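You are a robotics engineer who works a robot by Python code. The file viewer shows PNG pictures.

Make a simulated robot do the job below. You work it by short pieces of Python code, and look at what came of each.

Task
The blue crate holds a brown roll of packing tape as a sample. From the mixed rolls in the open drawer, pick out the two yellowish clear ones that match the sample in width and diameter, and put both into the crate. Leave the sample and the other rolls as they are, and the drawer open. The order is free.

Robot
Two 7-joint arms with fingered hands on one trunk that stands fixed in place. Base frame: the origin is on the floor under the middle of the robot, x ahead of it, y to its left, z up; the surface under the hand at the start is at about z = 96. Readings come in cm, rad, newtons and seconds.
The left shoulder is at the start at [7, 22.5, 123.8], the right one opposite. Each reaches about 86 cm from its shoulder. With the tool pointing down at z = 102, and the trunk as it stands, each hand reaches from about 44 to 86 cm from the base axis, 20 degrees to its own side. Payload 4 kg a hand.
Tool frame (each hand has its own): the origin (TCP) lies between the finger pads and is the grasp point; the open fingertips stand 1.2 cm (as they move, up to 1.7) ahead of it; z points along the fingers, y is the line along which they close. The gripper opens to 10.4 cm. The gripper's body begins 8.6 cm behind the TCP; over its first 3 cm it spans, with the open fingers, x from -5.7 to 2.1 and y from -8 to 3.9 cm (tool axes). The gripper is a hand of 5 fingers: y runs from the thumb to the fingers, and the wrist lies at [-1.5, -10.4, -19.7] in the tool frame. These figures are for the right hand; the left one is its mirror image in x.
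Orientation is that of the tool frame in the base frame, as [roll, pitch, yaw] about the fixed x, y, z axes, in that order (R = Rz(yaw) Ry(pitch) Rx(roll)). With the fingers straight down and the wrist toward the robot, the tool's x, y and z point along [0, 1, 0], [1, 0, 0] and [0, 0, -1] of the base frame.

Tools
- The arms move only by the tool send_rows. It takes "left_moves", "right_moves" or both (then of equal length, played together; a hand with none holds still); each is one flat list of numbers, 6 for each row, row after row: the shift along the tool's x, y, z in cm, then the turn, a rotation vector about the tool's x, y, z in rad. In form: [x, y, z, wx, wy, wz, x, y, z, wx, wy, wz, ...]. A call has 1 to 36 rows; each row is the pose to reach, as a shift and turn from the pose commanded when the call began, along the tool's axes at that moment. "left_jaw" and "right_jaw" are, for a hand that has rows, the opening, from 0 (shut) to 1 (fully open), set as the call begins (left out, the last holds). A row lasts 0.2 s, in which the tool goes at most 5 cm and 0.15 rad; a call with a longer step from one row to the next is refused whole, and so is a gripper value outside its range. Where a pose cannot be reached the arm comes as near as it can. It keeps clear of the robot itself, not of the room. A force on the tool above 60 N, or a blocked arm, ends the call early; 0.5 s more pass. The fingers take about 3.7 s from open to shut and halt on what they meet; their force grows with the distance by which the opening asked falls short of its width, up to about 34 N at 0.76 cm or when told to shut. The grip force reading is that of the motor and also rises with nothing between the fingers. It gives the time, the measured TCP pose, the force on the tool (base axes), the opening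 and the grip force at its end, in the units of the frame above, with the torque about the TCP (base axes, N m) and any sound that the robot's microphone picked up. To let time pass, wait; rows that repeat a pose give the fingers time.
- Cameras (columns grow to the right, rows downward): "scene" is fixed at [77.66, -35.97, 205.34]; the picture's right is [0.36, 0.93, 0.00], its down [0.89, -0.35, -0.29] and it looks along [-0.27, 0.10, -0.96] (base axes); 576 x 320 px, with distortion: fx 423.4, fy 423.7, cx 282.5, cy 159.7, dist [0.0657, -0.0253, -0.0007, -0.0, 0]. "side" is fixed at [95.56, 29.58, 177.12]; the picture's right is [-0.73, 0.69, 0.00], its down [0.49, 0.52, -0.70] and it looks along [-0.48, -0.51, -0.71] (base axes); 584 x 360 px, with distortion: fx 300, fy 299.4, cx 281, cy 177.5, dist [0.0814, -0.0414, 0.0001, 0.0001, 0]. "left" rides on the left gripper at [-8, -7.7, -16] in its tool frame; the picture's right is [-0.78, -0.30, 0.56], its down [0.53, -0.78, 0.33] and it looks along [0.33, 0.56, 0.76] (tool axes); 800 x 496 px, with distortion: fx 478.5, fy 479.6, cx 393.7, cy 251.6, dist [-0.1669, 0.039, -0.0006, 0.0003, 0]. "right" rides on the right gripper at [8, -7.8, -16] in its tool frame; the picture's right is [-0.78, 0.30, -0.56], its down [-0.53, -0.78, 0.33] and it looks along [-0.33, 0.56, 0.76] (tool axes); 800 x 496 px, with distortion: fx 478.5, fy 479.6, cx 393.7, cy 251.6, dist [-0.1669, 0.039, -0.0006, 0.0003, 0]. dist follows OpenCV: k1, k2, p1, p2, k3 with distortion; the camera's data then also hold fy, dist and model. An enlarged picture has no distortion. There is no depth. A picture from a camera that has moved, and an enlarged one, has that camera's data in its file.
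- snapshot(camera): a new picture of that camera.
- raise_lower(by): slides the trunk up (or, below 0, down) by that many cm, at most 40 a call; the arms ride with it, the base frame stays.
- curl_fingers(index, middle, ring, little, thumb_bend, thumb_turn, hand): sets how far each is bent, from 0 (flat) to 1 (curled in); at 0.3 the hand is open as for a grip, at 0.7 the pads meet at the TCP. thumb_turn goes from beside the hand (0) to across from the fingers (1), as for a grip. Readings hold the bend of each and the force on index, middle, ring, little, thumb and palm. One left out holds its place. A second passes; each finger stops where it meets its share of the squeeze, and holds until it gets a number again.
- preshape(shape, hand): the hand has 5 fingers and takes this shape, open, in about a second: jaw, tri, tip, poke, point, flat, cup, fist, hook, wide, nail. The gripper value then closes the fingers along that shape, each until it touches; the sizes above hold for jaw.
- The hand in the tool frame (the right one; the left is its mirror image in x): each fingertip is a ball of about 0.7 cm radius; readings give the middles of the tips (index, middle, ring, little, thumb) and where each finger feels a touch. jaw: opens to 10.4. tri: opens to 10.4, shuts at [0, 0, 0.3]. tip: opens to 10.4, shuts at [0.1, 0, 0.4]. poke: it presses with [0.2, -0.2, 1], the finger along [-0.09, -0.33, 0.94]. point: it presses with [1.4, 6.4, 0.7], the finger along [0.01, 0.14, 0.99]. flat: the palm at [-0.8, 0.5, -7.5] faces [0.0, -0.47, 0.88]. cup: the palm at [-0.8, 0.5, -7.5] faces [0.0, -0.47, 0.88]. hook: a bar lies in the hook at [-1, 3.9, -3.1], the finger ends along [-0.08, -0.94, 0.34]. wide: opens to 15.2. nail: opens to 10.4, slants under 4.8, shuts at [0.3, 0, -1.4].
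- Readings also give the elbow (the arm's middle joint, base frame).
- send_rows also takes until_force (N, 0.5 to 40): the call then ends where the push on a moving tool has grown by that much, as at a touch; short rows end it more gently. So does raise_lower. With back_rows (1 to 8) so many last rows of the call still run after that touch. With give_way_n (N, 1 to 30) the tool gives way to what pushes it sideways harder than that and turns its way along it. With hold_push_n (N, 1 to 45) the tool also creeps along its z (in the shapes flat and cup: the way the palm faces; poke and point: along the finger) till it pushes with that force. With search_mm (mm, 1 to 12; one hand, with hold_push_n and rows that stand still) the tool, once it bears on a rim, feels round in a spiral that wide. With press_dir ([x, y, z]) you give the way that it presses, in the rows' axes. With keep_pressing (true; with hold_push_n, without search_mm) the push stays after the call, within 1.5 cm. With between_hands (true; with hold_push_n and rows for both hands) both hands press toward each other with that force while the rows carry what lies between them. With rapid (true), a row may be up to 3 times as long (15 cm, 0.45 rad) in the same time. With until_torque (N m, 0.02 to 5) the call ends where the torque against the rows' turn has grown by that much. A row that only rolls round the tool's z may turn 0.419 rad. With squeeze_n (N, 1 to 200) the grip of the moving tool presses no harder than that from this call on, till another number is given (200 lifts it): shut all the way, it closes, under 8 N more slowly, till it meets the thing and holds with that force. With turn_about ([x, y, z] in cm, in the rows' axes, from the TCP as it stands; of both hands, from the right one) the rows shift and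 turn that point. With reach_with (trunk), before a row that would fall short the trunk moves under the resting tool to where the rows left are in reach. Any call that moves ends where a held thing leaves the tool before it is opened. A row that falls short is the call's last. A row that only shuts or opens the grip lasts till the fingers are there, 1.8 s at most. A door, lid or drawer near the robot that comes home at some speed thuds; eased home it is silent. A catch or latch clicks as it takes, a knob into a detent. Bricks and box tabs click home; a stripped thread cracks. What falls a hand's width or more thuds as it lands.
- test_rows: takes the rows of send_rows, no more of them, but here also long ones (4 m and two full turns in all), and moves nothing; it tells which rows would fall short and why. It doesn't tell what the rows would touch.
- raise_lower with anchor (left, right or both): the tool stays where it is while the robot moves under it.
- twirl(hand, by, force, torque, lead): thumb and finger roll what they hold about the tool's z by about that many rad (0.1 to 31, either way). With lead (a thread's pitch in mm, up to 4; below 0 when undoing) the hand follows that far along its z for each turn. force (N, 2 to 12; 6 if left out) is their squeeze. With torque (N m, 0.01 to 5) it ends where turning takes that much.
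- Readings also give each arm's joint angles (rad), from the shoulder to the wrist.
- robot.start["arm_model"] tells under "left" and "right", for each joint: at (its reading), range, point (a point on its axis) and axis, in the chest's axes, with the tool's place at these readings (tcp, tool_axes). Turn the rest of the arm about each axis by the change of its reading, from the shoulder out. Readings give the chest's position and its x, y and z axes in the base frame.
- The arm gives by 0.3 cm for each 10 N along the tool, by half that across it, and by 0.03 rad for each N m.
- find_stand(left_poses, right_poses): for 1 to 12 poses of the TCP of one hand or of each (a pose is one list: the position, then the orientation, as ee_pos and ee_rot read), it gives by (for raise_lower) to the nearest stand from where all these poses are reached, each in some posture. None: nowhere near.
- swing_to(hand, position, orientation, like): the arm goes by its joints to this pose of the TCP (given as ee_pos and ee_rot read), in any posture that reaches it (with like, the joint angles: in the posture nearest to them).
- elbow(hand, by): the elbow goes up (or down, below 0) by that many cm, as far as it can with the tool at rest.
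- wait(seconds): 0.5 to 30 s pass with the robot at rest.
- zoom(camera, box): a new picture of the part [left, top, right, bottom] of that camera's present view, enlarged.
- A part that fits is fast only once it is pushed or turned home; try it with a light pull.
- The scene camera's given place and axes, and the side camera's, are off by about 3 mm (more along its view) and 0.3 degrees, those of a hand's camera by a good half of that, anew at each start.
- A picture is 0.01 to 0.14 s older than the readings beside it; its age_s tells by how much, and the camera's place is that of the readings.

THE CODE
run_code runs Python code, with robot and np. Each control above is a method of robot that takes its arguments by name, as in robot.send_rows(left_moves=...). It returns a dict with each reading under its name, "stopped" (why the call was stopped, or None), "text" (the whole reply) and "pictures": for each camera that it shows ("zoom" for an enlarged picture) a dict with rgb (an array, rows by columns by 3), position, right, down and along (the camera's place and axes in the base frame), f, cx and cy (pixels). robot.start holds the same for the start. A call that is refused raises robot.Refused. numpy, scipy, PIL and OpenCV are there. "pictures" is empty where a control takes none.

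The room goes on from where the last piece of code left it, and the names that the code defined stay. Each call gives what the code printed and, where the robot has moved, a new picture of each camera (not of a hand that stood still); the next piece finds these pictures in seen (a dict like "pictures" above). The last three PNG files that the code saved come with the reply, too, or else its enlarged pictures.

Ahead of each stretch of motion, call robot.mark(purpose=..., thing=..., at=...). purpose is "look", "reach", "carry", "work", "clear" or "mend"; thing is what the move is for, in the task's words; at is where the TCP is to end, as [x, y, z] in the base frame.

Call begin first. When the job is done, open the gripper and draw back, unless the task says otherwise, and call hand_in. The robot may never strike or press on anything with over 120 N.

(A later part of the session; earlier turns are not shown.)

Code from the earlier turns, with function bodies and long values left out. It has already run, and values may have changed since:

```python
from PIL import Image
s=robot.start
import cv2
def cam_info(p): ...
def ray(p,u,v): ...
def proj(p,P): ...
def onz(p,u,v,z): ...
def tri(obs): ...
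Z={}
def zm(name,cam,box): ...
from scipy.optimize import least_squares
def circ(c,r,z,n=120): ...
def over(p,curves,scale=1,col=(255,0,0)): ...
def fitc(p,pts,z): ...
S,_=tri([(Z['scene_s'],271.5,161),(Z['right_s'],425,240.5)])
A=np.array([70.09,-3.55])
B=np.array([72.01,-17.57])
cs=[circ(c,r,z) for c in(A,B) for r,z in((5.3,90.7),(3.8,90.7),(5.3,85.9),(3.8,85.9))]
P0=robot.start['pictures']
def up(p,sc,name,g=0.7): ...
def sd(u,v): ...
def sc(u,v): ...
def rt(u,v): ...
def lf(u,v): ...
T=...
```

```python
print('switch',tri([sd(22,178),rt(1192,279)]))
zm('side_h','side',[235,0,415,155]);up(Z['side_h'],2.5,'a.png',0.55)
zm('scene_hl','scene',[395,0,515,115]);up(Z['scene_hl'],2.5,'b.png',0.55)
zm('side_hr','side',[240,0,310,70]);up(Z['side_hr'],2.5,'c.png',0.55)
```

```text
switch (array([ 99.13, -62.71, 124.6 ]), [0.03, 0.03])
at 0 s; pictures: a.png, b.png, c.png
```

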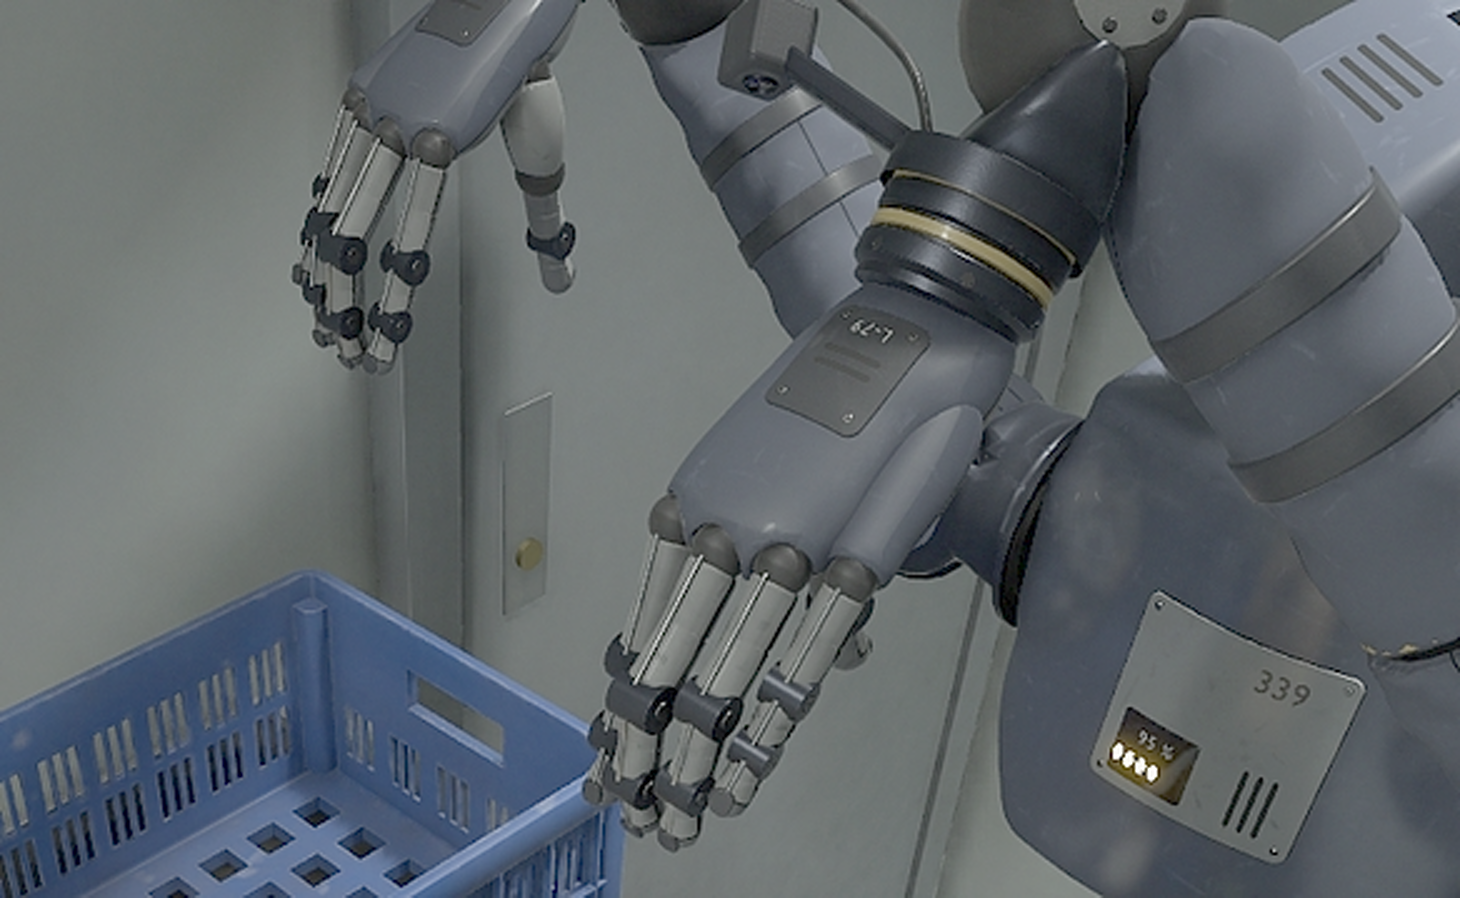

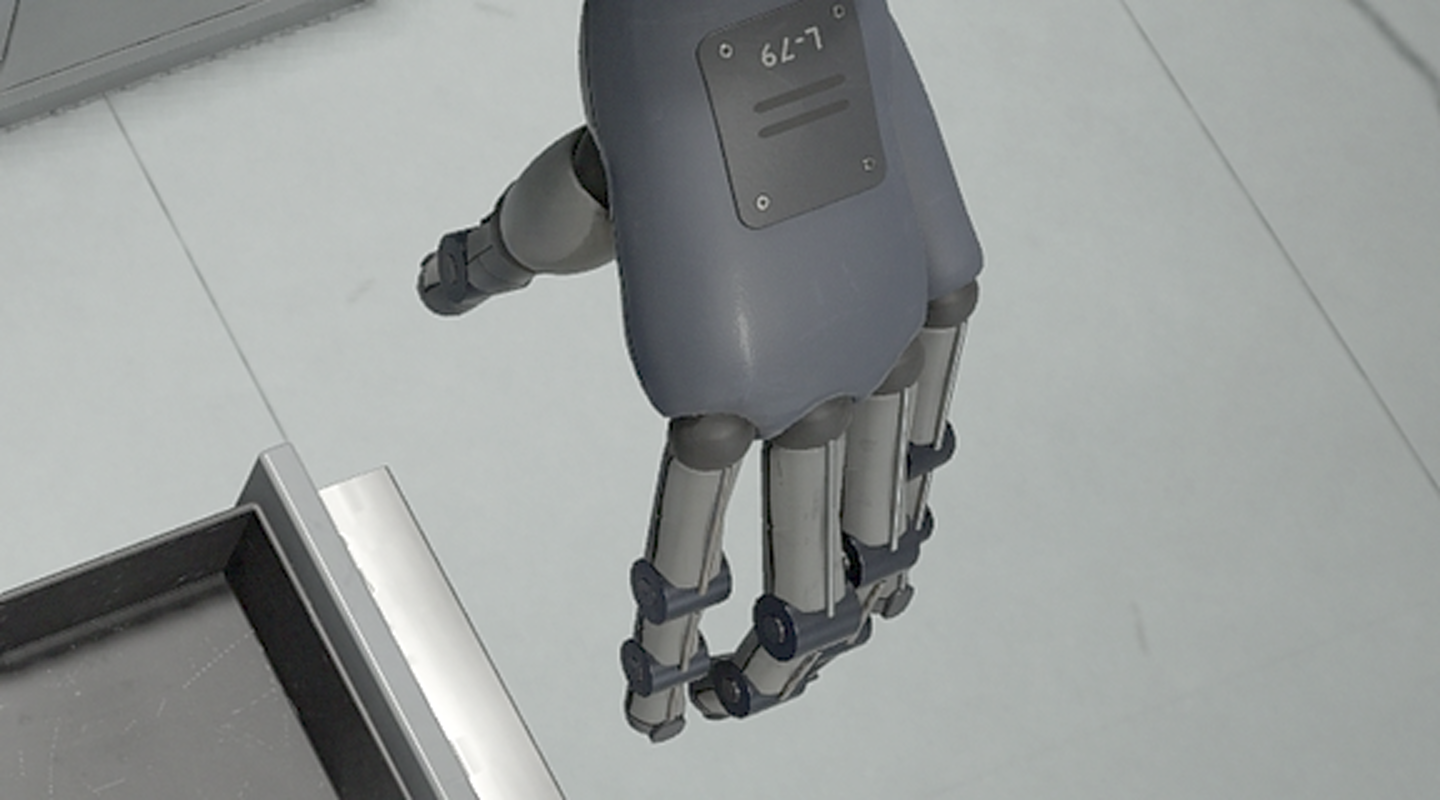

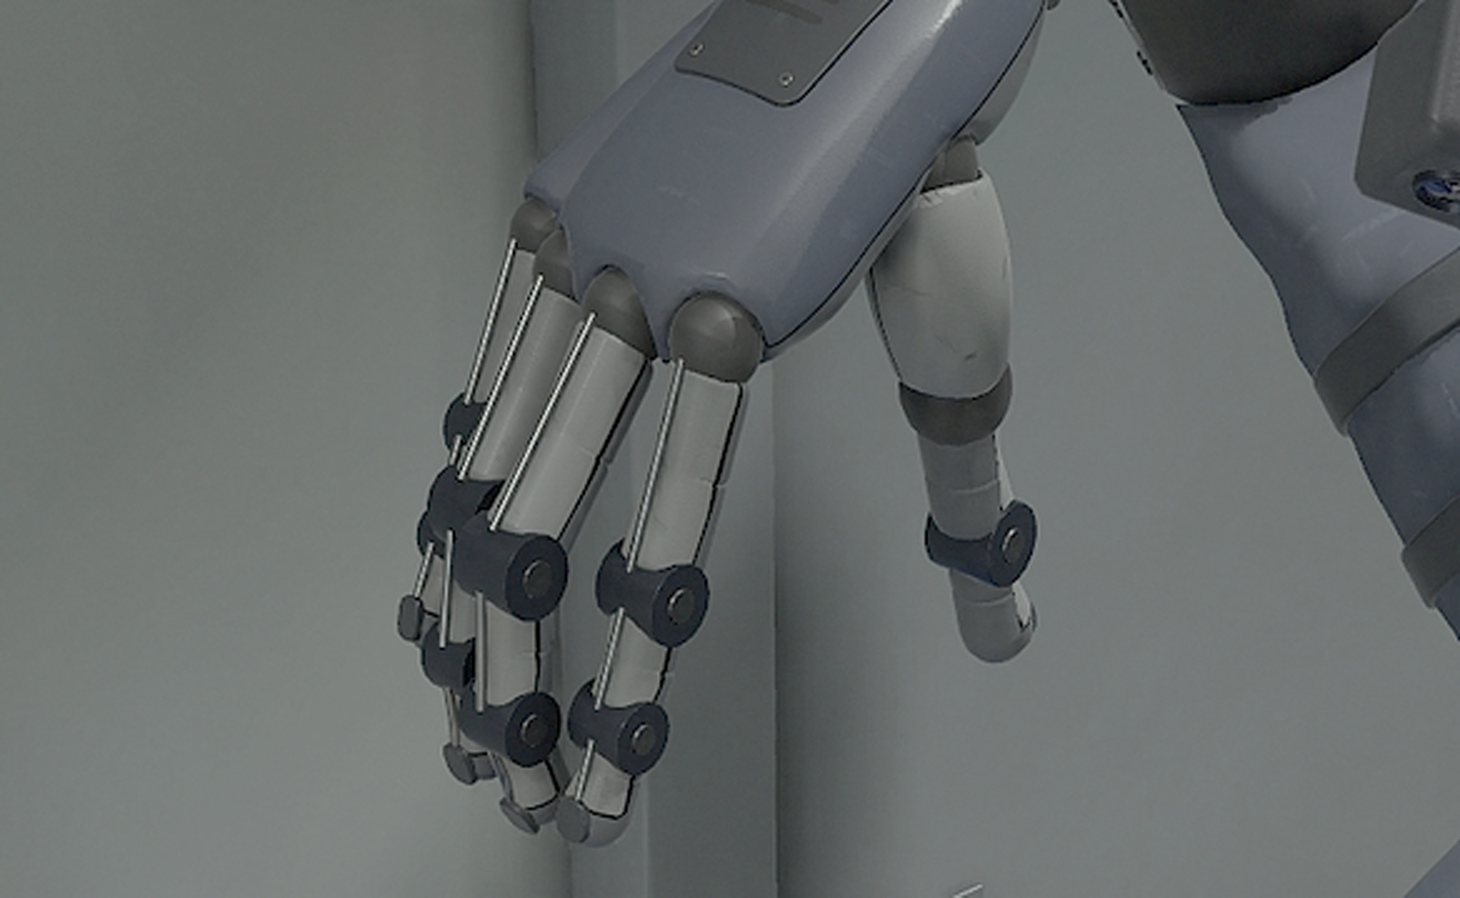

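```python
from scipy.spatial.transform import Rotation as Ro, Slerp
def RR(rpy):return Ro.from_euler('xyz',rpy).as_matrix()
def k25(n,u,v):return (Z[n],(u+.5)/2.5-.5,(v+.5)/2.5-.5)
Rl=RR(s['left_ee_rot']);pl=np.array(s['left_ee_pos'])
J={'iMCP':[k25('side_h',668,517),k25('scene_hl',712,440),lf(270,182)],
'iPIP':[k25('side_h',625,660),k25('scene_hl',682,585),lf(342,208)],
'iDIP':[k25('side_h',608,735),k25('scene_hl',665,665),lf(368,218)],
'itip':[k25('side_h',600,788),k25('scene_hl',655,712),lf(381,224)],
'mMCP':[k25('side_h',712,550),k25('scene_hl',808,415)],
'mPIP':[k25('side_h',640,703),k25('scene_hl',808,622)],
'lMCP':[k25('side_h',852,578),k25('scene_hl',948,300)],
'lPIP':[k25('side_h',788,690),k25('scene_hl',922,450)],
'tMCP':[k25('scene_hl',528,228),lf(365,425)],
'tIP':[k25('scene_hl',465,270),lf(428,462)]}
for k,o in J.items():
    X,e=tri(o);print(k,Rl.T@(X-pl),e)
Rr=RR(s['right_ee_rot']);pr=np.array(s['right_ee_pos'])
for k,o in {'tCMC':[k25('side_hr',935,160),rt(1075,690)],'tMCP':[k25('side_hr',955,400),rt(845,865)],'tIP':[k25('side_hr',980,545),rt(700,930)],'ttip':[k25('side_hr',995,625),rt(645,975)]}.items():
    X,e=tri(o);print(k,Rr.T@(X-pr),e)
```

```text
iMCP [-1.47  2.69 -8.13] [0.2, 0.24, 0.11]
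iPIP [-1.23  4.21 -3.91] [0.37, 0.33, 0.14]
iDIP [-1.04  5.08 -1.54] [0.32, 0.24, 0.12]
itip [-0.81  5.63  0.11] [0.28, 0.24, 0.07]
mMCP [ 0.66  3.05 -8.21] [0.29, 0.29]
mPIP [ 0.87  6.1  -4.3 ] [0.21, 0.21]
lMCP [ 4.65  1.7  -8.42] [0.19, 0.19]
lPIP [ 4.45  3.68 -5.44] [0.22, 0.22]
tMCP [-1.15 -4.43 -5.98] [0.04, 0.04]
tIP [-1.09 -5.36 -3.04] [0.19, 0.19]
tCMC [ 0.96 -2.9  -9.67] [0.32, 0.32]
tMCP [ 0.18 -4.29 -4.95] [0.15, 0.15]
tIP [ 0.22 -5.27 -1.8 ] [0.28, 0.28]
ttip [-0.04 -6.05  0.12] [0.27, 0.27]
at 0 s; pictures: none, as the robot has not moved
```

```python
R0=np.array([[0,1,0],[1,0,0],[0,0,-1.]]).T
def ori(psi=0,alpha=0,pitch=0):
    # psi: yaw; alpha: hand leans to the tool's +x; pitch: fingers swing forward
    return (Ro.from_euler('z',psi,degrees=True)*Ro.from_euler('y',-pitch,degrees=True)*Ro.from_euler('x',-alpha,degrees=True)).as_matrix()@R0
print(ori(0,20),ori(0,0,30))
cmd={'left':(pl.copy(),Rl.copy()),'right':(pr.copy(),Rr.copy())}
def rel(h,poses):
    p0,Rc=cmd[h];out=[]
    for p,R in poses: out+=list(Rc.T@(np.array(p)-p0))+list(Ro.from_matrix(Rc.T@R).as_rotvec())
    return [float(x) for x in out]
def pinch(c,z,psi,alpha=0,r=4.55):
    a=np.radians(psi);return np.array([c[0]-r*np.cos(a),c[1]-r*np.sin(a),z]),ori(psi,alpha)
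A=np.array([70.05,-3.55]);B=np.array([71.8,-17.65])
PA=(48.5,-35);PB=(45,-46.8)
L=[pinch(A,97,-5),pinch(A,88.7,-5),pinch((60,-16),119,-5),pinch((50,-34),119,-5),pinch(PA,100.1,-5),pinch(PA,119,-5),pinch((62,-12),117,-15,10),pinch(B+[0,3],99,-20,20),pinch(B,89,-20,20),pinch(B+[0,8],90,-20,20),pinch((60,-16),119,-25,20),pinch((50,-35),119,-30,20),pinch(PB,108,-35,20),pinch(PB,100.4,-35,20)]
Rpark=(np.array([46,-33,160.]),ori(0,0,30))
r=robot.test_rows(left_moves=rel('left',L),right_moves=rel('right',[Rpark]*len(L)));print(r)
```

```text
[[ 0.    1.    0.  ]
 [ 0.94  0.   -0.34]
 [-0.34  0.   -0.94]] [[ 0.    0.87  0.5 ]
 [ 1.    0.    0.  ]
 [ 0.    0.5  -0.87]]
{'stopped': None, 'text': "left hand would fall short: row 4, 5, 6, 7, 13, 14 (row 4: the arm would meet the robot's body; short by 11.9 cm and 0.0 rad; no clear posture reaches the last pose from here; with reach_with the robot looks for a place from which the rows are in reach)\nleft fingertips at the last pose, as now bent (base frame): [[45.4, -48.0, 100.4], [46.4, -46.8, 99.7], [47.5, -45.4, 99.5], [48.4, -43.5, 100.8], [36.2, -40.8, 100.3]]\nright fingertips at the last pose, as now bent (base frame): [[51.1, -32.4, 162.7], [51.3, -34.1, 162.6], [51.1, -35.8, 163.0], [50.0, -37.3, 164.5], [41.0, -33.0, 156.9]]", 'left hand would fall short': "row 4, 5, 6, 7, 13, 14 (row 4: the arm would meet the robot's body; short by 11.9 cm and 0.0 rad; no clear posture reaches the last pose from here; with reach_with the robot looks for a place from which the rows are in reach)", 'left fingertips at the last pose, as now bent (base frame)': [[45.4, -48.0, 100.4], [46.4, -46.8, 99.7], [47.5, -45.4, 99.5], [48.4, -43.5, 100.8], [36.2, -40.8, 100.3]], 'right fingertips at the last pose, as now bent (base frame)': [[51.1, -32.4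, 162.7], [51.3, -34.1, 162.6], [51.1, -35.8, 163.0], [50.0, -37.3, 164.5], [41.0, -33.0, 156.9]], 'pictures': {}}
at 0 s; pictures: scene, side
```

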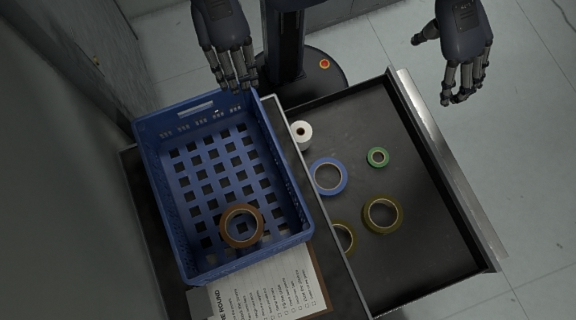

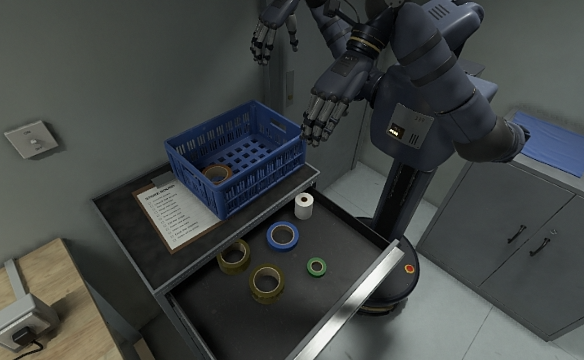

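```python
AM=s['arm_model']
def fk(h,q,chest=np.array([0.1,-0.06,123.76])):
    m=AM[h];Rm=np.eye(3);t=np.zeros(3);pts=[]
    for i in range(7):
        a=np.array(m['axis'][i]);a=a/np.linalg.norm(a);p=np.array(m['point'][i])
        pts.append(Rm@p+t+chest)
        Ri=Ro.from_rotvec(a*(q[i]-m['at'][i])).as_matrix()
        t=t+Rm@(p-Ri@p);Rm=Rm@Ri
    return Rm@np.array(m['tcp'])+t+chest,Rm@np.array(m['tool_axes']).T,np.array(pts)
def ik(h,p,R,q0,w=0.3,chest=np.array([0.1,-0.06,123.76])):
    rg=np.array(AM[h]['range']);q0=np.clip(q0,rg[:,0]+1e-3,rg[:,1]-1e-3)
    def f(q):
        pp,Rq,_=fk(h,q,chest);return np.r_[pp-p,30*Ro.from_matrix(R.T@Rq).as_rotvec(),w*(q-q0)]
    r=least_squares(f,q0,bounds=(rg[:,0],rg[:,1]));return r.x,np.linalg.norm(r.fun[:6])
def p6(p,R):return [float(x) for x in list(p)+list(Ro.from_matrix(R).as_euler('xyz'))]
q=np.array(s['left_joint angles'])
for p,R in L:
    q,e=ik('left',p,R,q);pts=fk('left',q)[2];print(p,q,round(e,2),pts[3],pts[5], robot.find_stand(left_poses=[p6(p,R)])['text'])
```

```text
[65.52 -3.15 97.  ] [ 1.29  0.15 -1.36  1.27  0.71 -1.29  1.05] 0.01 [ 38.84  25.56 115.11] [ 55.26  -0.75 116.73] by: 0.0
[65.52 -3.15 88.7 ] [ 1.18  0.13 -1.42  1.17  0.61 -1.15  1.08] 0.0 [ 37.64  24.66 111.34] [ 55.25  -0.75 108.43] by: -10.0
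[ 55.47 -15.6  119.  ] [ 1.65 -0.17 -1.18  1.25  0.89 -1.74  1.16] 0.0 [ 39.1   14.98 127.17] [ 45.2  -13.2  138.73] by: 10.0
[ 45.47 -33.6  119.  ] [ 2.04 -0.4  -1.57  1.18  1.39 -1.4   1.53] 6.39 [ 33.43   7.72 137.24] [ 35.01 -23.29 138.09] by: None
[ 43.97 -34.6  100.1 ] [ 1.41 -0.4  -1.57  1.29  0.76 -1.47  1.61] 7.2 [ 36.3    7.71 119.07] [ 34.45 -23.29 119.35] by: None
[ 43.97 -34.6  119.  ] [ 2.06 -0.4  -1.57  1.21  1.41 -1.39  1.57] 7.15 [ 33.15   7.72 137.77] [ 33.77 -23.34 138.14] by: None
[ 57.61 -10.82 117.  ] [ 1.9   0.16 -1.62  1.45  1.39 -1.16  1.18] 0.0 [ 38.29  25.77 134.17] [ 48.79  -3.39 136.17] by: 0.0
[ 67.52 -13.09  99.  ] [ 1.48  0.02 -1.64  0.92  1.41 -0.75  0.74] 0.01 [ 39.96  21.17 120.54] [ 60.5   -1.86 117.03] by: 0.0
[ 67.52 -16.09  89.  ] [ 1.29 -0.16 -1.65  0.6   1.42 -0.61  0.58] 0.01 [ 38.04  15.15 114.76] [ 60.5   -4.86 107.03] by: -10.0
[67.52 -8.09 90.  ] [ 1.33  0.12 -1.67  0.93  1.37 -0.61  0.66] 0.0 [ 39.09  24.27 115.71] [ 60.51   3.14 108.03] by: -10.0
[ 55.88 -14.08 119.  ] [ 1.83  0.18 -1.51  1.42  1.51 -1.05  1.01] 0.0 [ 38.8   26.35 132.26] [ 49.87  -2.28 137.03] by: 0.0
[ 46.06 -32.73 119.  ] [ 1.89 -0.33 -1.51  1.12  1.47 -1.05  1.15] 0.0 [ 36.1   10.02 133.56] [ 41.1  -20.44 137.03] by: 10.0
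[ 41.27 -44.19 108.  ] [ 1.59 -0.4  -1.57  1.21  1.12 -0.87  1.29] 7.06 [ 36.66   7.71 124.45] [ 37.49 -23.33 124.47] by: None
[ 41.27 -44.19 100.4 ] [ 1.35 -0.4  -1.57  1.19  0.89 -0.87  1.27] 7.09 [ 35.94   7.71 117.25] [ 37.33 -23.31 116.93] by: None
at 0 s; pictures: scene, side
```

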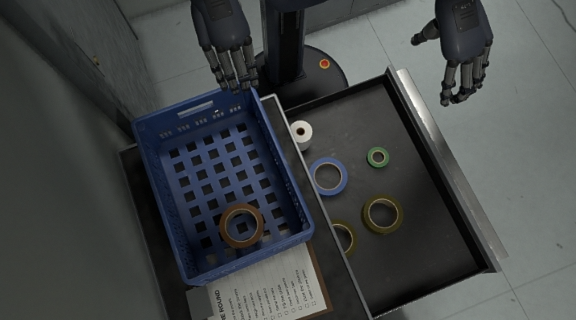

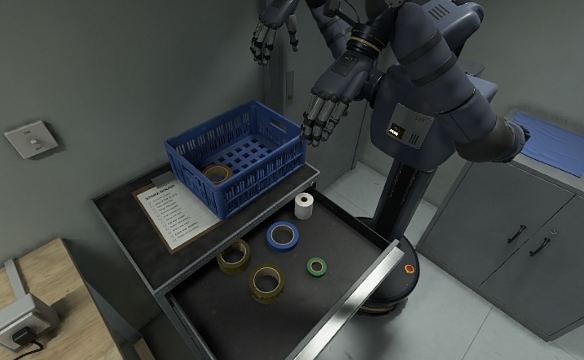

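```python
PA=(48.5,-34.3);PB=(46,-46.5)
Lr=[pinch((62,-12),122,0),pinch(A,99,0),pinch(A,88.7,0),pinch((62,-12),119,0),pinch((50,-34),119,10),pinch(PA,100.1,20),pinch(PA,119,20),pinch((62,-12),117,-40),pinch(B+[0,3],101,-72),pinch(B,88.8,-72),pinch(B+[-3,7],90,-60),pinch((62,-14),119,-30),pinch((50,-35),119,0),pinch(PB,108,0),pinch(PB,100.4,0)]
r=robot.test_rows(right_moves=rel('right',Lr));print(r['text'])
q=np.array(s['right_joint angles'])
prev=cmd['right']
for p,R in Lr:
    sl=Slerp([0,1],Ro.from_matrix([prev[1],R]))
    for t in np.linspace(0,1,7)[1:]:
        q,e=ik('right',prev[0]*(1-t)+p*t,sl(t).as_matrix(),q)
    prev=(p,R)
    pts=fk('right',q)[2];print(p,q,round(e,2),pts[3],pts[5], robot.find_stand(right_poses=[p6(p,R)])['text'])
```

```text
right hand would fall short: row 2, 3, 4, 8, 9, 10, 11, 12 (row 2: joint 1, 2 at its end (1 is at the shoulder); short by 20.5 cm and 0.0 rad; another posture of the arm reaches the last pose; with reach_with the robot looks for a place from which the rows are in reach)
right fingertips at the last pose, as now bent (base frame): [[47.2, -45.9, 100.1], [47.3, -47.6, 100.0], [47.3, -49.3, 100.4], [47.1, -50.8, 102.3], [35.5, -46.5, 100.2]]
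[ 57.45 -12.   122.  ] [-0.85  2.57  1.17  1.73 -1.56  1.21 -2.01] 0.01 [ 29.2  -38.97 142.05] [ 47.   -13.51 141.73] by: 0.0
[65.5  -3.55 99.  ] [-1.15  2.57  0.94  1.8  -2.06  0.77 -1.64] 10.65 [ 33.65 -39.16 134.32] [ 49.39 -15.56 121.66] by: 0.0
[65.5  -3.55 88.7 ] [-1.15  2.57  0.74  1.85 -2.27  0.61 -1.42] 15.4 [ 33.64 -39.38 133.99] [ 47.94 -18.55 115.92] by: -10.0
[ 57.45 -12.   119.  ] [-1.01  2.52  1.31  1.77 -1.71  1.28 -1.96] 0.0 [ 31.07 -40.16 138.17] [ 47.   -13.5  138.73] by: 0.0
[ 45.52 -34.79 119.  ] [-0.87  1.7   1.34  2.09 -1.56  1.36 -2.65] 0.0 [ 12.06 -55.03 127.37] [ 35.49 -38.08 138.73] by: 0.0
[ 44.22 -35.86 100.1 ] [-1.15  1.53  1.03  2.17 -1.83  0.85 -2.86] 0.0 [  7.75 -55.59 122.93] [ 34.91 -40.84 119.83] by: 0.0
[ 44.22 -35.86 119.  ] [-0.85  1.64  1.33  2.06 -1.45  1.34 -2.9 ] 0.0 [ 10.5  -55.34 126.14] [ 34.91 -40.84 138.73] by: 0.0
[ 58.51  -9.08 117.  ] [-1.15  2.57  1.44  1.8  -1.83  1.66 -1.3 ] 6.25 [ 33.46 -38.85 135.22] [ 46.28 -10.59 136.5 ] by: 0.0
[ 70.39 -10.32 101.  ] [-1.15  2.57  1.02  1.65 -1.77  1.33 -0.87] 16.78 [ 33.64 -39.09 134.45] [ 53.07 -16.62 125.35] by: None
[ 70.39 -13.32  88.8 ] [-1.15  2.57  0.77  1.69 -1.81  1.08 -0.77] 19.3 [ 33.64 -39.35 134.03] [ 52.1  -20.27 117.9 ] by: None
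[66.52 -6.71 90.  ] [-1.15  2.57  0.84  1.81 -1.9   1.09 -0.82] 19.45 [ 33.65 -39.27 134.14] [ 49.01 -17.14 118.67] by: -10.0
[ 58.06 -11.73 119.  ] [-1.15  2.57  1.49  1.76 -1.85  1.66 -1.5 ] 2.82 [ 33.43 -38.84 135.31] [ 46.74 -10.95 138.41] by: 0.0
[ 45.45 -35.   119.  ] [-1.07  1.71  1.56  2.13 -1.67  1.45 -2.44] 0.0 [ 12.94 -54.93 126.94] [ 35.   -36.5  138.73] by: 0.0
[ 41.45 -46.5  108.  ] [-1.15  1.32  1.36  2.11 -1.75  1.18 -2.82] 0.0 [  1.53 -55.   120.84] [ 31.   -48.   127.73] by: 0.0
[ 41.45 -46.5  100.4 ] [-1.15  1.29  1.11  2.11 -1.9   0.97 -2.8 ] 0.0 [  0.68 -54.75 119.95] [ 31.   -48.   120.13] by: 0.0
at 0 s; pictures: scene, side
```

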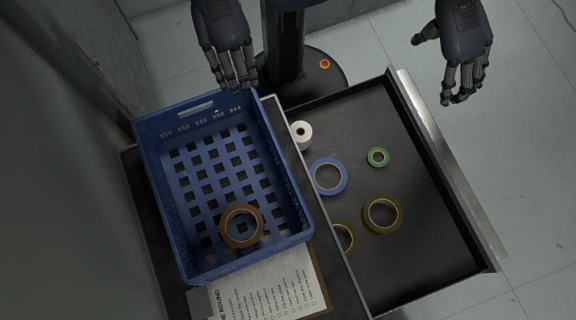

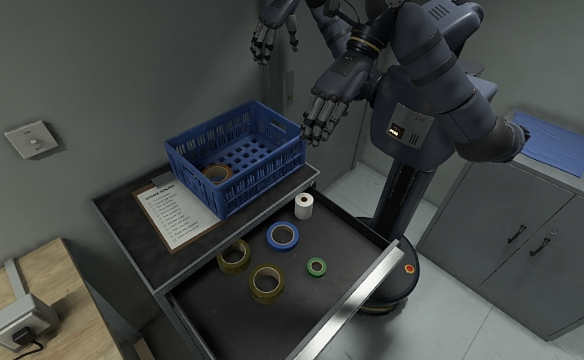

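```python
print('wall foot side',onz(*sd(965,338),0),onz(*sd(1065,268),0),onz(*sd(1088,240),0))
print('wall foot scene',onz(*sc(255,165),0),onz(*sc(205,10),0))
print('plate',tri([sd(42,108),rt(1160,280)]),tri([sd(100,190),rt(1158,348)]))
print('bench corner',tri([sd(103,493),rt(940,385)]))
zm('side_w','side',[230,0,400,220]);up(Z['side_w'],2.5,'a.png',0.55)
zm('scene_w','scene',[0,0,300,170]);up(Z['scene_w'],2.5,'b.png',0.55)
zm('side_r','side',[290,0,584,180]);up(Z['side_r'],2.5,'c.png',0.55)
```

```text
wall foot side [-36.73 -64.54   0.  ] [-72.75 -63.     0.  ] [-85.41 -65.33   0.  ]
wall foot scene [-28.15 -63.16   0.  ] [-60.29 -62.86   0.  ]
plate (array([ 94.57, -59.48, 127.86]), [3.07, 3.07]) (array([ 94.94, -64.24, 120.1 ]), [0.04, 0.04])
bench corner (array([109.93, -64.53,  87.97]), [0.01, 0.01])
at 0 s; pictures: a.png, b.png, c.png
```

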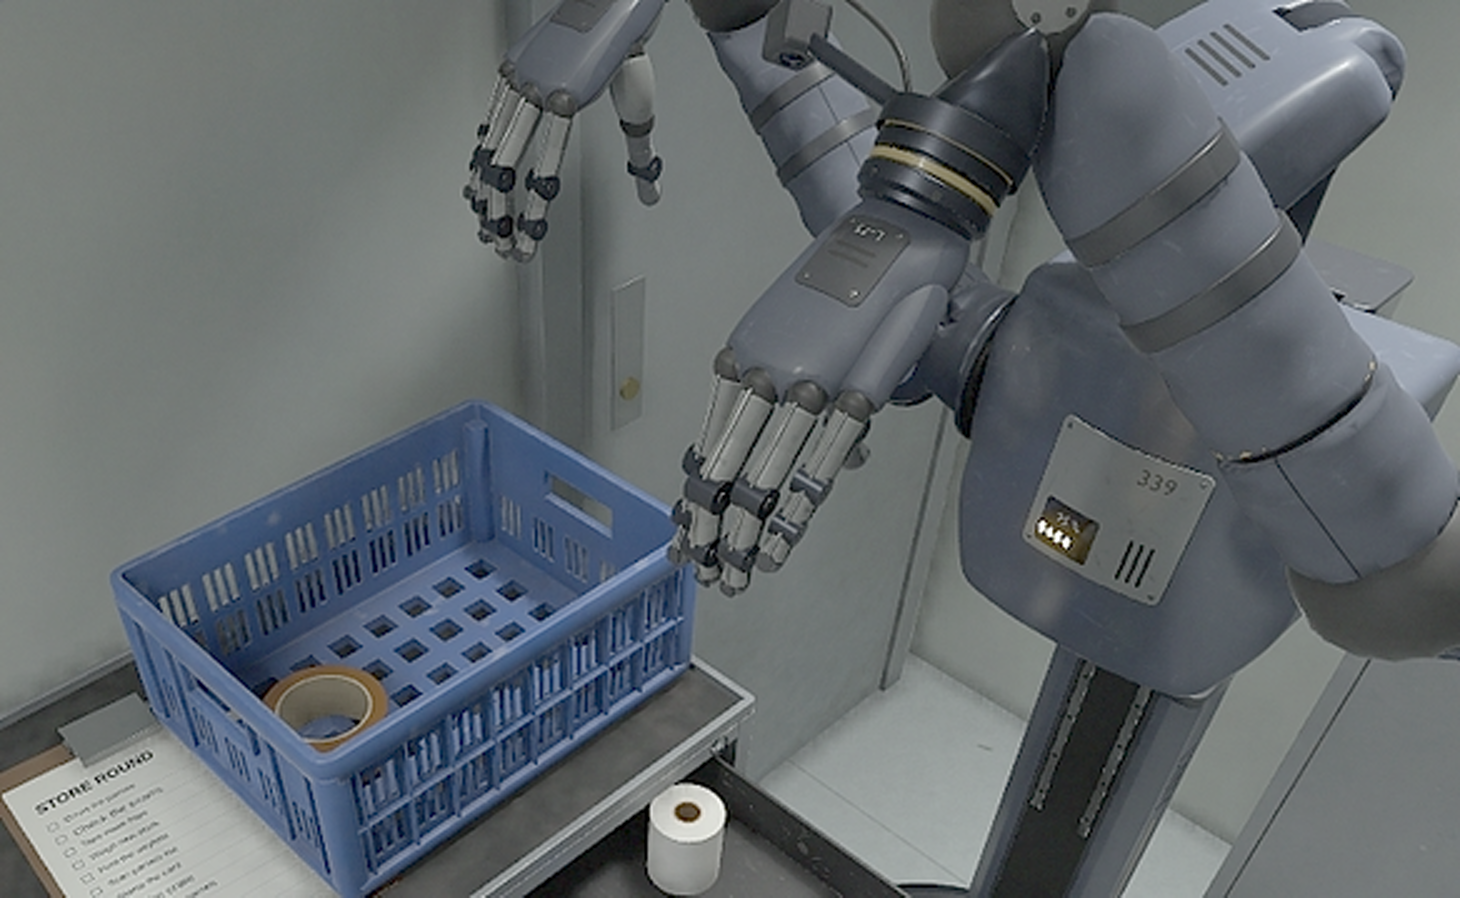

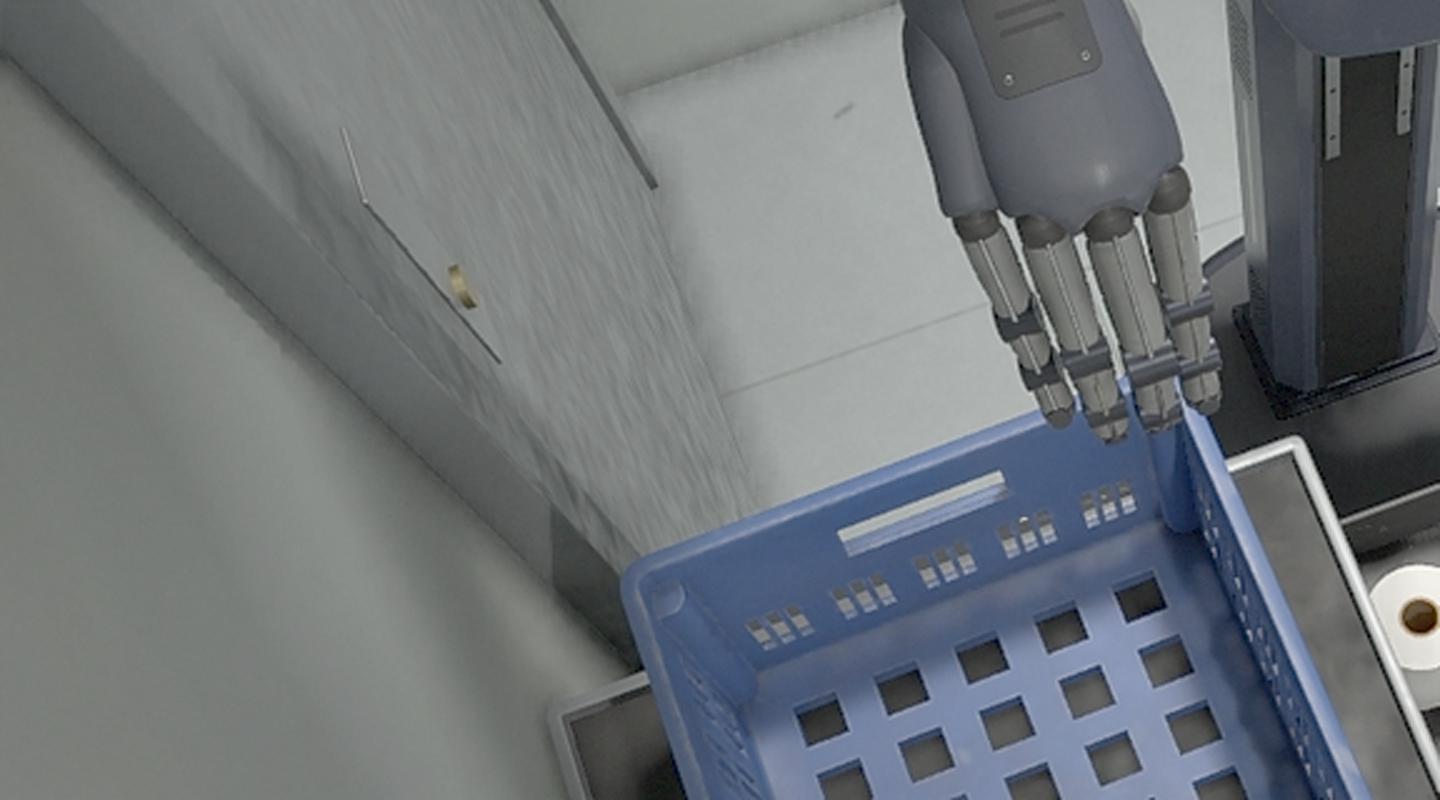

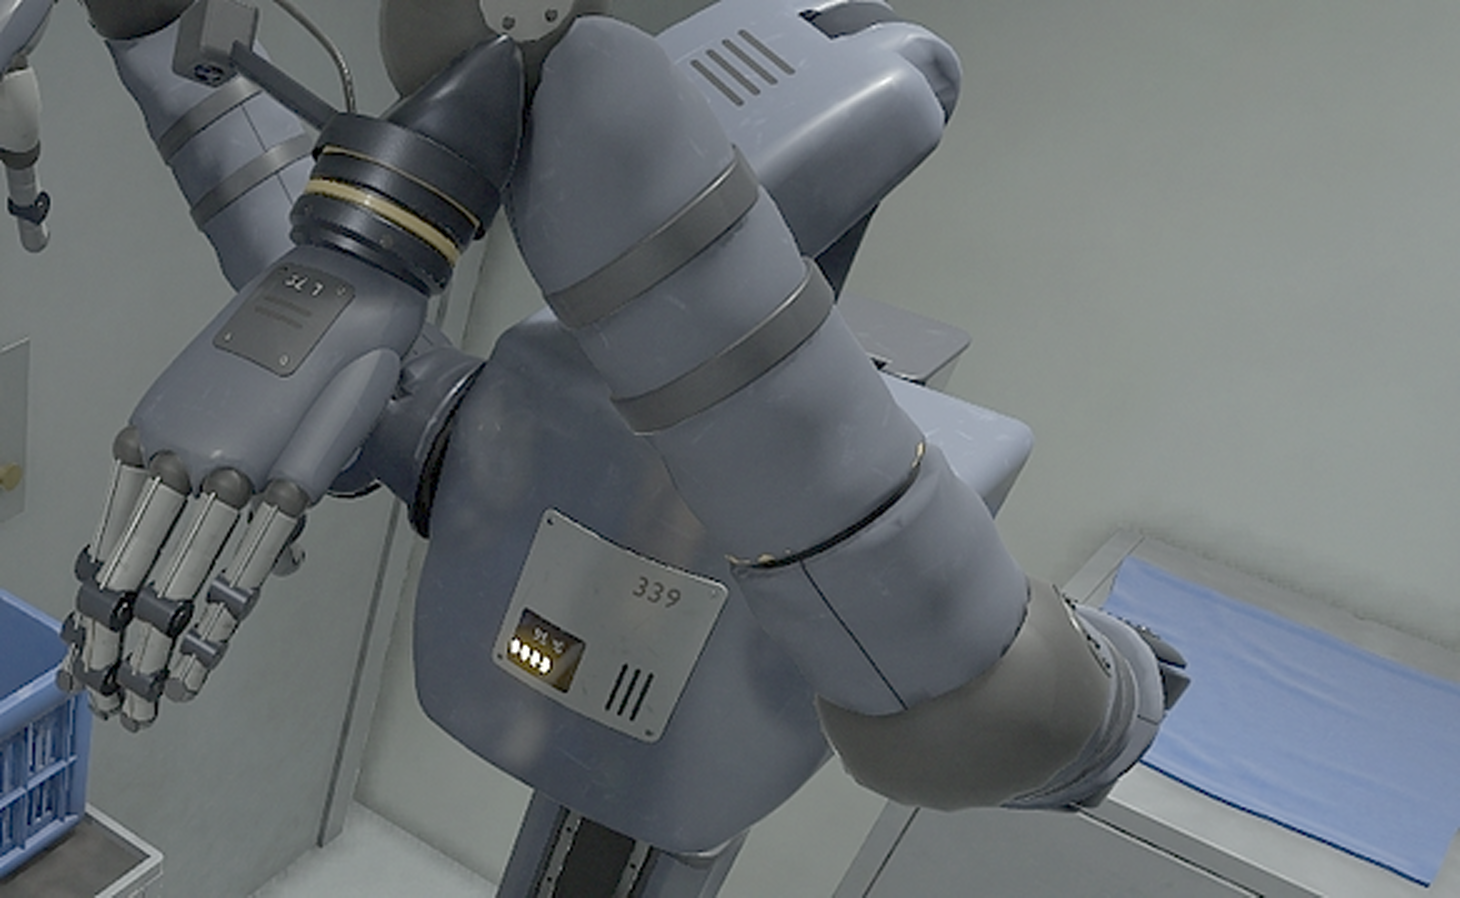

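```python
print('lock',tri([k25('side_w',630,387),k25('scene_w',466,285)]))
el=np.array(s['left_elbow'])
for u,v in [(820,700),(870,790),(950,810),(1100,800),(1060,590)]:
    o,d=ray(*k25('side_r',u,v));print('elbow r',np.linalg.norm(np.cross(el-o,d)))
pts=fk('left',s['left_joint angles'])[2]
for u,v in [(380,40),(395,85)]:
    o,d=ray(*k25('side_r',u,v));print('wrist r',np.linalg.norm(np.cross(pts[5]-o,d)))
ax=pts[5]-pts[4];ax/=np.linalg.norm(ax)
for u,v in [(548,295),(738,148),(730,565),(925,440)]:
    o,d=ray(*k25('side_r',u,v));n=np.cross(ax,d);print('forearm r',abs((pts[5]-o)@n)/np.linalg.norm(n))
def ikel(h,p,R,q0,sw,dz=0,bounded=False):
    chest=np.array([0.1,-0.06,123.76+dz]);sh=fk(h,q0,chest)[2][1]
    w=p+R@np.array([-1.5,-10.4,-19.7]);a=(w-sh)/np.linalg.norm(w-sh)
    out=np.cross(a,[0,0,1.]);out/=np.linalg.norm(out);upv=np.cross(out,a)
    tgt=np.cos(np.radians(sw))*out+np.sin(np.radians(sw))*upv
    def f(q):
        pp,Rq,P=fk(h,q,chest);e=P[3]-sh;e-=a*(e@a);e/=np.linalg.norm(e)
        return np.r_[pp-p,30*Ro.from_matrix(R.T@Rq).as_rotvec(),10*(e-tgt),0.02*(q-q0)]
    r=least_squares(f,np.array(q0,float));return r.x,np.linalg.norm(r.fun[:6]),fk(h,r.x,chest)[2]
KP={'A':pinch(A,88.7,0),'Aup':pinch(A,104,0),'Bb':pinch(B,88.8,-80,-15),'Ba':pinch(B,88.8,45,30,r=-4.55),'over':pinch((52,-30),119,10),'PA':pinch(PA,100.1,20),'PB':pinch(PB,100.1,0)}
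for k,(p,R) in KP.items():
  for dz in(0,12):
    q0=np.array([1.3,.4,-1.3,1.4,-2,1.1,-1.9])
    for sw in(-20,10,40):
        q,e,P=ikel('right',p,R,q0,sw,dz);q0=q
        print(k,dz,sw,q,round(e,1),P[3],P[5])
```

```text
lock (array([  3.8 , -61.39, 100.9 ]), [0.03, 0.03])
elbow r 4.837154710765328
elbow r 4.618197276663024
elbow r 4.3058613999960365
elbow r 5.863906032041371
elbow r 4.873749844803163
wrist r 3.7763637746588135
wrist r 3.632335915494658
forearm r 3.4083307538263576
forearm r 3.5574219505365616
forearm r 3.555454439357344
forearm r 3.541842831879624
A 0 -20 [ 1.11  0.28 -1.33  1.3  -2.58  1.21 -2.05] 0.0 [ 36.23 -29.72 109.92] [ 55.05  -5.05 108.43]
A 0 10 [ 1.43  0.27 -1.84  1.3  -2.3   1.   -1.78] 0.0 [ 38.99 -29.57 118.7 ] [ 55.05  -5.05 108.43]
A 0 40 [ 1.7   0.12 -2.32  1.3  -2.04  0.73 -1.54] 0.0 [ 39.91 -25.1  126.71] [ 55.05  -5.05 108.43]
A 12 -20 [ 0.97  0.18 -1.4   1.01 -2.71  0.94 -2.02] 0.0 [ 34.32 -26.37 117.43] [ 55.05  -5.05 108.43]
A 12 10 [ 1.21  0.16 -1.9   1.01 -2.44  0.8  -1.73] 0.0 [ 37.68 -25.8  123.68] [ 55.05  -5.05 108.43]
A 12 40 [ 1.42  0.02 -2.39  1.01 -2.19  0.61 -1.46] 0.0 [ 39.51 -21.94 129.37] [ 55.05  -5.05 108.43]
Aup 0 -20 [ 1.34  0.3  -1.23  1.42 -2.39  1.47 -2.12] 0.0 [ 38.48 -30.48 117.11] [ 55.05  -5.05 123.73]
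Aup 0 10 [ 1.69  0.33 -1.74  1.42 -2.05  1.19 -1.9 ] 0.0 [ 38.79 -31.3  127.1 ] [ 55.05  -5.05 123.73]
Aup 0 40 [ 2.    0.19 -2.23  1.42 -1.73  0.85 -1.78] 0.0 [ 37.35 -27.32 136.2 ] [ 55.05  -5.05 123.73]
Aup 12 -20 [ 1.16  0.29 -1.31  1.35 -2.54  1.27 -2.07] 0.0 [ 36.75 -30.15 123.33] [ 55.05  -5.05 123.73]
Aup 12 10 [ 1.49  0.29 -1.82  1.35 -2.25  1.04 -1.8 ] 0.0 [ 39.09 -30.19 132.57] [ 55.05  -5.05 123.73]
Aup 12 40 [ 1.77  0.14 -2.31  1.35 -1.98  0.76 -1.58] 0.0 [ 39.57 -25.73 140.99] [ 55.05  -5.05 123.73]
Bb 0 -20 [ 1.19  0.05 -1.32  0.76 -2.67  1.6  -0.93] 0.0 [ 37.98 -22.23 112.01] [ 62.74  -4.02 107.47]
Bb 0 10 [ 1.38  0.05 -1.82  0.76 -2.19  1.47 -0.78] 0.0 [ 39.44 -22.23 117.  ] [ 62.74  -4.02 107.47]
Bb 0 40 [ 1.54 -0.04 -2.31  0.76 -1.72  1.28 -0.7 ] 0.0 [ 39.95 -19.75 121.55] [ 62.74  -4.02 107.47]
Bb 12 -20 [ 1.09 -0.23 -1.35  0.12 -2.72  1.15 -0.96] 0.9 [ 35.34 -13.16 121.39] [ 61.91  -4.47 107.85]
Bb 12 10 [ 1.09 -0.23 -1.35  0.12 -2.72  1.15 -0.96] 0.9 [ 35.34 -13.16 121.39] [ 61.91  -4.46 107.86]
Bb 12 40 [ 1.09 -0.23 -1.35  0.12 -2.72  1.15 -0.96] 0.9 [ 35.34 -13.16 121.39] [ 61.91  -4.46 107.86]
Ba 0 -20 [ 1.11  0.36 -1.24  1.04 -2.46  0.77 -3.27] 0.0 [ 35.59 -32.41 110.24] [ 61.57 -15.77 106.63]
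Ba 0 10 [ 1.37  0.37 -1.8   1.04 -2.25  0.58 -2.97] 0.0 [ 37.83 -32.78 117.22] [ 61.57 -15.77 106.63]
Ba 0 40 [ 1.61  0.25 -2.33  1.04 -2.09  0.36 -2.64] 0.0 [ 39.41 -29.45 123.57] [ 61.57 -15.77 106.64]
Ba 12 -20 [ 0.99  0.18 -1.28  0.62 -2.46  0.45 -3.36] 0.0 [ 34.89 -26.54 118.34] [ 61.57 -15.76 106.63]
Ba 12 10 [ 1.15  0.18 -1.81  0.62 -2.24  0.34 -3.06] 0.0 [ 36.83 -26.66 121.93] [ 61.57 -15.77 106.63]
Ba 12 40 [ 1.29  0.11 -2.33  0.62 -2.07  0.2  -2.72] 0.0 [ 38.33 -24.73 125.2 ] [ 61.57 -15.77 106.63]
over 0 -20 [ 1.46  1.27 -0.92  2.08 -1.71  1.54 -2.54] 0.0 [ 18.52 -53.56 123.71] [ 37.49 -34.08 138.73]
over 0 10 [ 2.83  1.18 -2.52  2.08 -1.46  1.07 -2.53] 0.0 [ 12.73 -52.67 136.16] [ 37.49 -34.08 138.73]
over 0 40 [ 3.11  0.77 -3.05  2.08 -1.1   0.63 -2.71] 0.0 [  9.92 -45.39 147.5 ] [ 37.49 -34.08 138.73]
over 12 -20 [ 0.68  1.24 -0.45  2.2  -1.99  1.39 -2.55] 0.0 [ 15.73 -53.5  128.02] [ 37.49 -34.08 138.73]
over 12 10 [ 2.48  1.32 -2.47  2.2  -1.85  0.94 -2.37] 0.0 [ 14.08 -54.21 142.17] [ 37.49 -34.08 138.73]
over 12 40 [ 2.84  0.89 -3.07  2.2  -1.77  0.47 -2.2 ] 0.0 [ 15.12 -48.17 155.05] [ 37.49 -34.08 138.73]
PA 0 -20 [ 3.02  1.93 -2.93  2.17 -1.93  1.19 -2.99] 0.0 [  7.59 -53.54 112.29] [ 34.91 -40.84 119.83]
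PA 0 10 [ 3.39  1.48 -3.59  2.17 -1.8   0.74 -2.82] 0.0 [  8.29 -55.49 126.27] [ 34.91 -40.84 119.83]
PA 0 40 [ 2.9   1.05 -3.38  2.17 -1.76  0.27 -2.62] 0.0 [ 12.83 -51.32 138.99] [ 34.92 -40.84 119.83]
PA 12 -20 [-0.21  1.04  0.03  2.04 -2.15  0.99 -3.1 ] 0.0 [  5.57 -50.98 118.97] [ 34.91 -40.84 119.83]
PA 12 10 [ 0.24  1.45 -0.71  2.04 -2.15  0.6  -2.74] 0.0 [  9.79 -55.17 131.16] [ 34.91 -40.84 119.83]
PA 12 40 [ 2.3   1.2  -3.04  2.04 -2.66  0.26 -1.92] 0.0 [ 17.38 -53.29 142.24] [ 34.92 -40.84 119.83]
PB 0 -20 [ 2.55  2.   -2.41  2.11 -1.99  1.2  -2.9 ] 0.0 [  1.24 -53.06 112.48] [ 31.   -48.   119.83]
PB 0 10 [ 1.21  1.82 -1.41  2.11 -1.85  0.76 -2.71] 0.0 [  1.42 -55.02 126.21] [ 31.   -48.   119.83]
PB 0 40 [ 0.13  2.07 -0.67  2.11 -1.83  0.3  -2.46] 0.0 [  6.66 -52.04 138.7 ] [ 31.   -48.   119.83]
PB 12 -20 [-0.5   0.97  0.41  1.98 -2.21  0.99 -2.99] 0.0 [  0.02 -50.22 119.12] [ 31.   -48.   119.83]
PB 12 10 [-1.01  1.36  0.57  1.98 -2.19  0.62 -2.62] 0.0 [  2.94 -55.02 131.16] [ 31.   -48.   119.83]
PB 12 40 [-3.39  1.33  2.62  1.98 -2.63  0.3  -1.85] 0.0 [ 10.46 -54.81 142.12] [ 31.   -48.   119.83]
at 0 s; pictures: none, as the robot has not moved
```

```python
dz=6;chest=np.array([0.1,-0.06,123.76+dz])
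qs=np.array(s['right_joint angles'])
for tgt in (pinch(A,104,-10),pinch((64,-10),119,-10)):
    q1,e,P=ikel('right',*tgt,np.array([1.6,.3,-1.8,1.4,-2,1.1,-1.9]),25,dz);print('goal',q1,e)
    for t in np.linspace(0,1,11):
        p,R,P=fk('right',qs*(1-t)+q1*t,chest);print(round(t,1),p,R[:,2],'el',P[3],'wr',P[5],'cam',p+R@[8,-7.8,-16])
```

```text
goal [ 1.74  0.19 -2.02  1.36 -2.01  1.09 -1.59] 9.912923581698298e-06
0.0 [ 40.56 -29.17 147.72] [-0.  0. -1.] el [  7.61 -46.27 152.79] wr [ 30.12 -30.66 167.45] cam [ 32.78 -21.16 163.72]
0.1 [ 42.04 -39.57 144.91] [ 0.07  0.24 -0.97] el [  5.24 -50.77 146.88] wr [ 30.19 -42.82 163.61] cam [ 35.46 -33.78 162.34]
0.2 [ 43.91 -46.7  138.39] [ 0.12  0.44 -0.89] el [  5.06 -53.88 140.1 ] wr [ 31.52 -51.94 156.26] cam [ 38.45 -44.02 156.93]
0.3 [ 47.09 -49.04 129.76] [ 0.13  0.6  -0.79] el [  7.2  -55.41 133.38] wr [ 35.06 -56.52 147.08] cam [ 42.89 -49.68 148.81]
0.4 [ 51.45 -46.23 121.08] [ 0.08  0.7  -0.7 ] el [ 11.42 -55.25 127.65] wr [ 40.66 -55.9  138.12] cam [ 48.85 -49.58 140.13]
0.5 [ 55.97 -39.12 113.92] [-0.01  0.75 -0.66] el [ 17.13 -53.45 123.68] wr [ 47.14 -50.4  131.11] cam [ 55.25 -43.88 132.83]
0.6 [ 59.51 -29.5  108.89] [-0.12  0.74 -0.66] el [ 23.53 -50.13 121.93] wr [ 52.89 -41.21 126.78] cam [ 60.46 -33.95 127.87]
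0.7 [ 61.51 -19.56 105.69] [-0.21  0.65 -0.73] el [ 29.7  -45.54 122.51] wr [ 56.54 -30.07 124.81] cam [ 63.2  -21.9  124.99]
0.8 [ 62.41 -11.21 103.75] [-0.25  0.48 -0.84] el [ 34.8  -39.96 125.16] wr [ 57.62 -18.92 124.21] cam [ 63.22 -10.03 123.21]
0.9 [ 63.38  -5.58 102.96] [-0.18  0.26 -0.95] el [ 38.19 -33.73 129.35] wr [ 56.7   -9.37 123.98] cam [ 61.4   -0.22 121.62]
1.0 [ 65.57  -2.76 104.  ] [-0.  0. -1.] el [ 39.5  -27.14 134.36] wr [ 55.02  -2.42 123.73] cam [ 59.28   6.47 120.  ]
goal [ 2.08  0.46 -1.97  1.71 -1.79  1.25 -1.67] 1.2475913204011996e-05
0.0 [ 40.56 -29.17 147.72] [-0.  0. -1.] el [  7.61 -46.27 152.79] wr [ 30.12 -30.66 167.45] cam [ 32.78 -21.16 163.72]
0.1 [ 40.62 -38.15 145.61] [ 0.06  0.2  -0.98] el [  4.47 -50.3  147.54] wr [ 28.85 -41.05 164.42] cam [ 33.82 -31.89 162.8 ]
0.2 [ 41.4  -43.99 140.82] [ 0.11  0.39 -0.92] el [  3.62 -53.28 141.45] wr [ 29.01 -48.89 158.8 ] cam [ 35.35 -40.46 159.03]
0.3 [ 43.74 -45.76 134.75] [ 0.12  0.54 -0.83] el [  5.22 -55.05 135.48] wr [ 31.46 -53.05 151.98] cam [ 38.43 -45.29 153.53]
0.4 [ 47.43 -43.35 129.03] [ 0.08  0.65 -0.75] el [  8.99 -55.54 130.6 ] wr [ 36.02 -52.99 145.7 ] cam [ 43.11 -45.51 147.94]
0.5 [ 51.48 -37.48 124.75] [-0.    0.71 -0.71] el [ 14.33 -54.73 127.59] wr [ 41.61 -48.9  141.27] cam [ 48.4  -41.19 143.66]
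0.6 [ 54.77 -29.54 122.1 ] [-0.1   0.69 -0.71] el [ 20.35 -52.69 126.92] wr [ 46.69 -41.61 139.12] cam [ 52.84 -33.29 141.15]
0.7 [ 56.69 -21.26 120.56] [-0.17  0.61 -0.77] el [ 26.11 -49.56 128.66] wr [ 49.99 -32.45 138.74] cam [ 55.3  -23.41 139.91]
0.8 [ 57.48 -14.36 119.47] [-0.19  0.46 -0.87] el [ 30.69 -45.52 132.51] wr [ 51.05 -23.   139.08] cam [ 55.54 -13.46 138.87]
0.9 [ 58.1  -10.13 118.7 ] [-0.14  0.25 -0.96] el [ 33.44 -40.78 137.88] wr [ 50.35 -14.76 139.17] cam [ 54.38  -5.21 137.22]
1.0 [ 59.52  -9.21 119.  ] [-0.  0. -1.] el [ 33.95 -35.56 143.97] wr [ 48.97  -8.87 138.73] cam [ 53.23   0.02 135.  ]
at 0 s; pictures: none, as the robot has not moved
```

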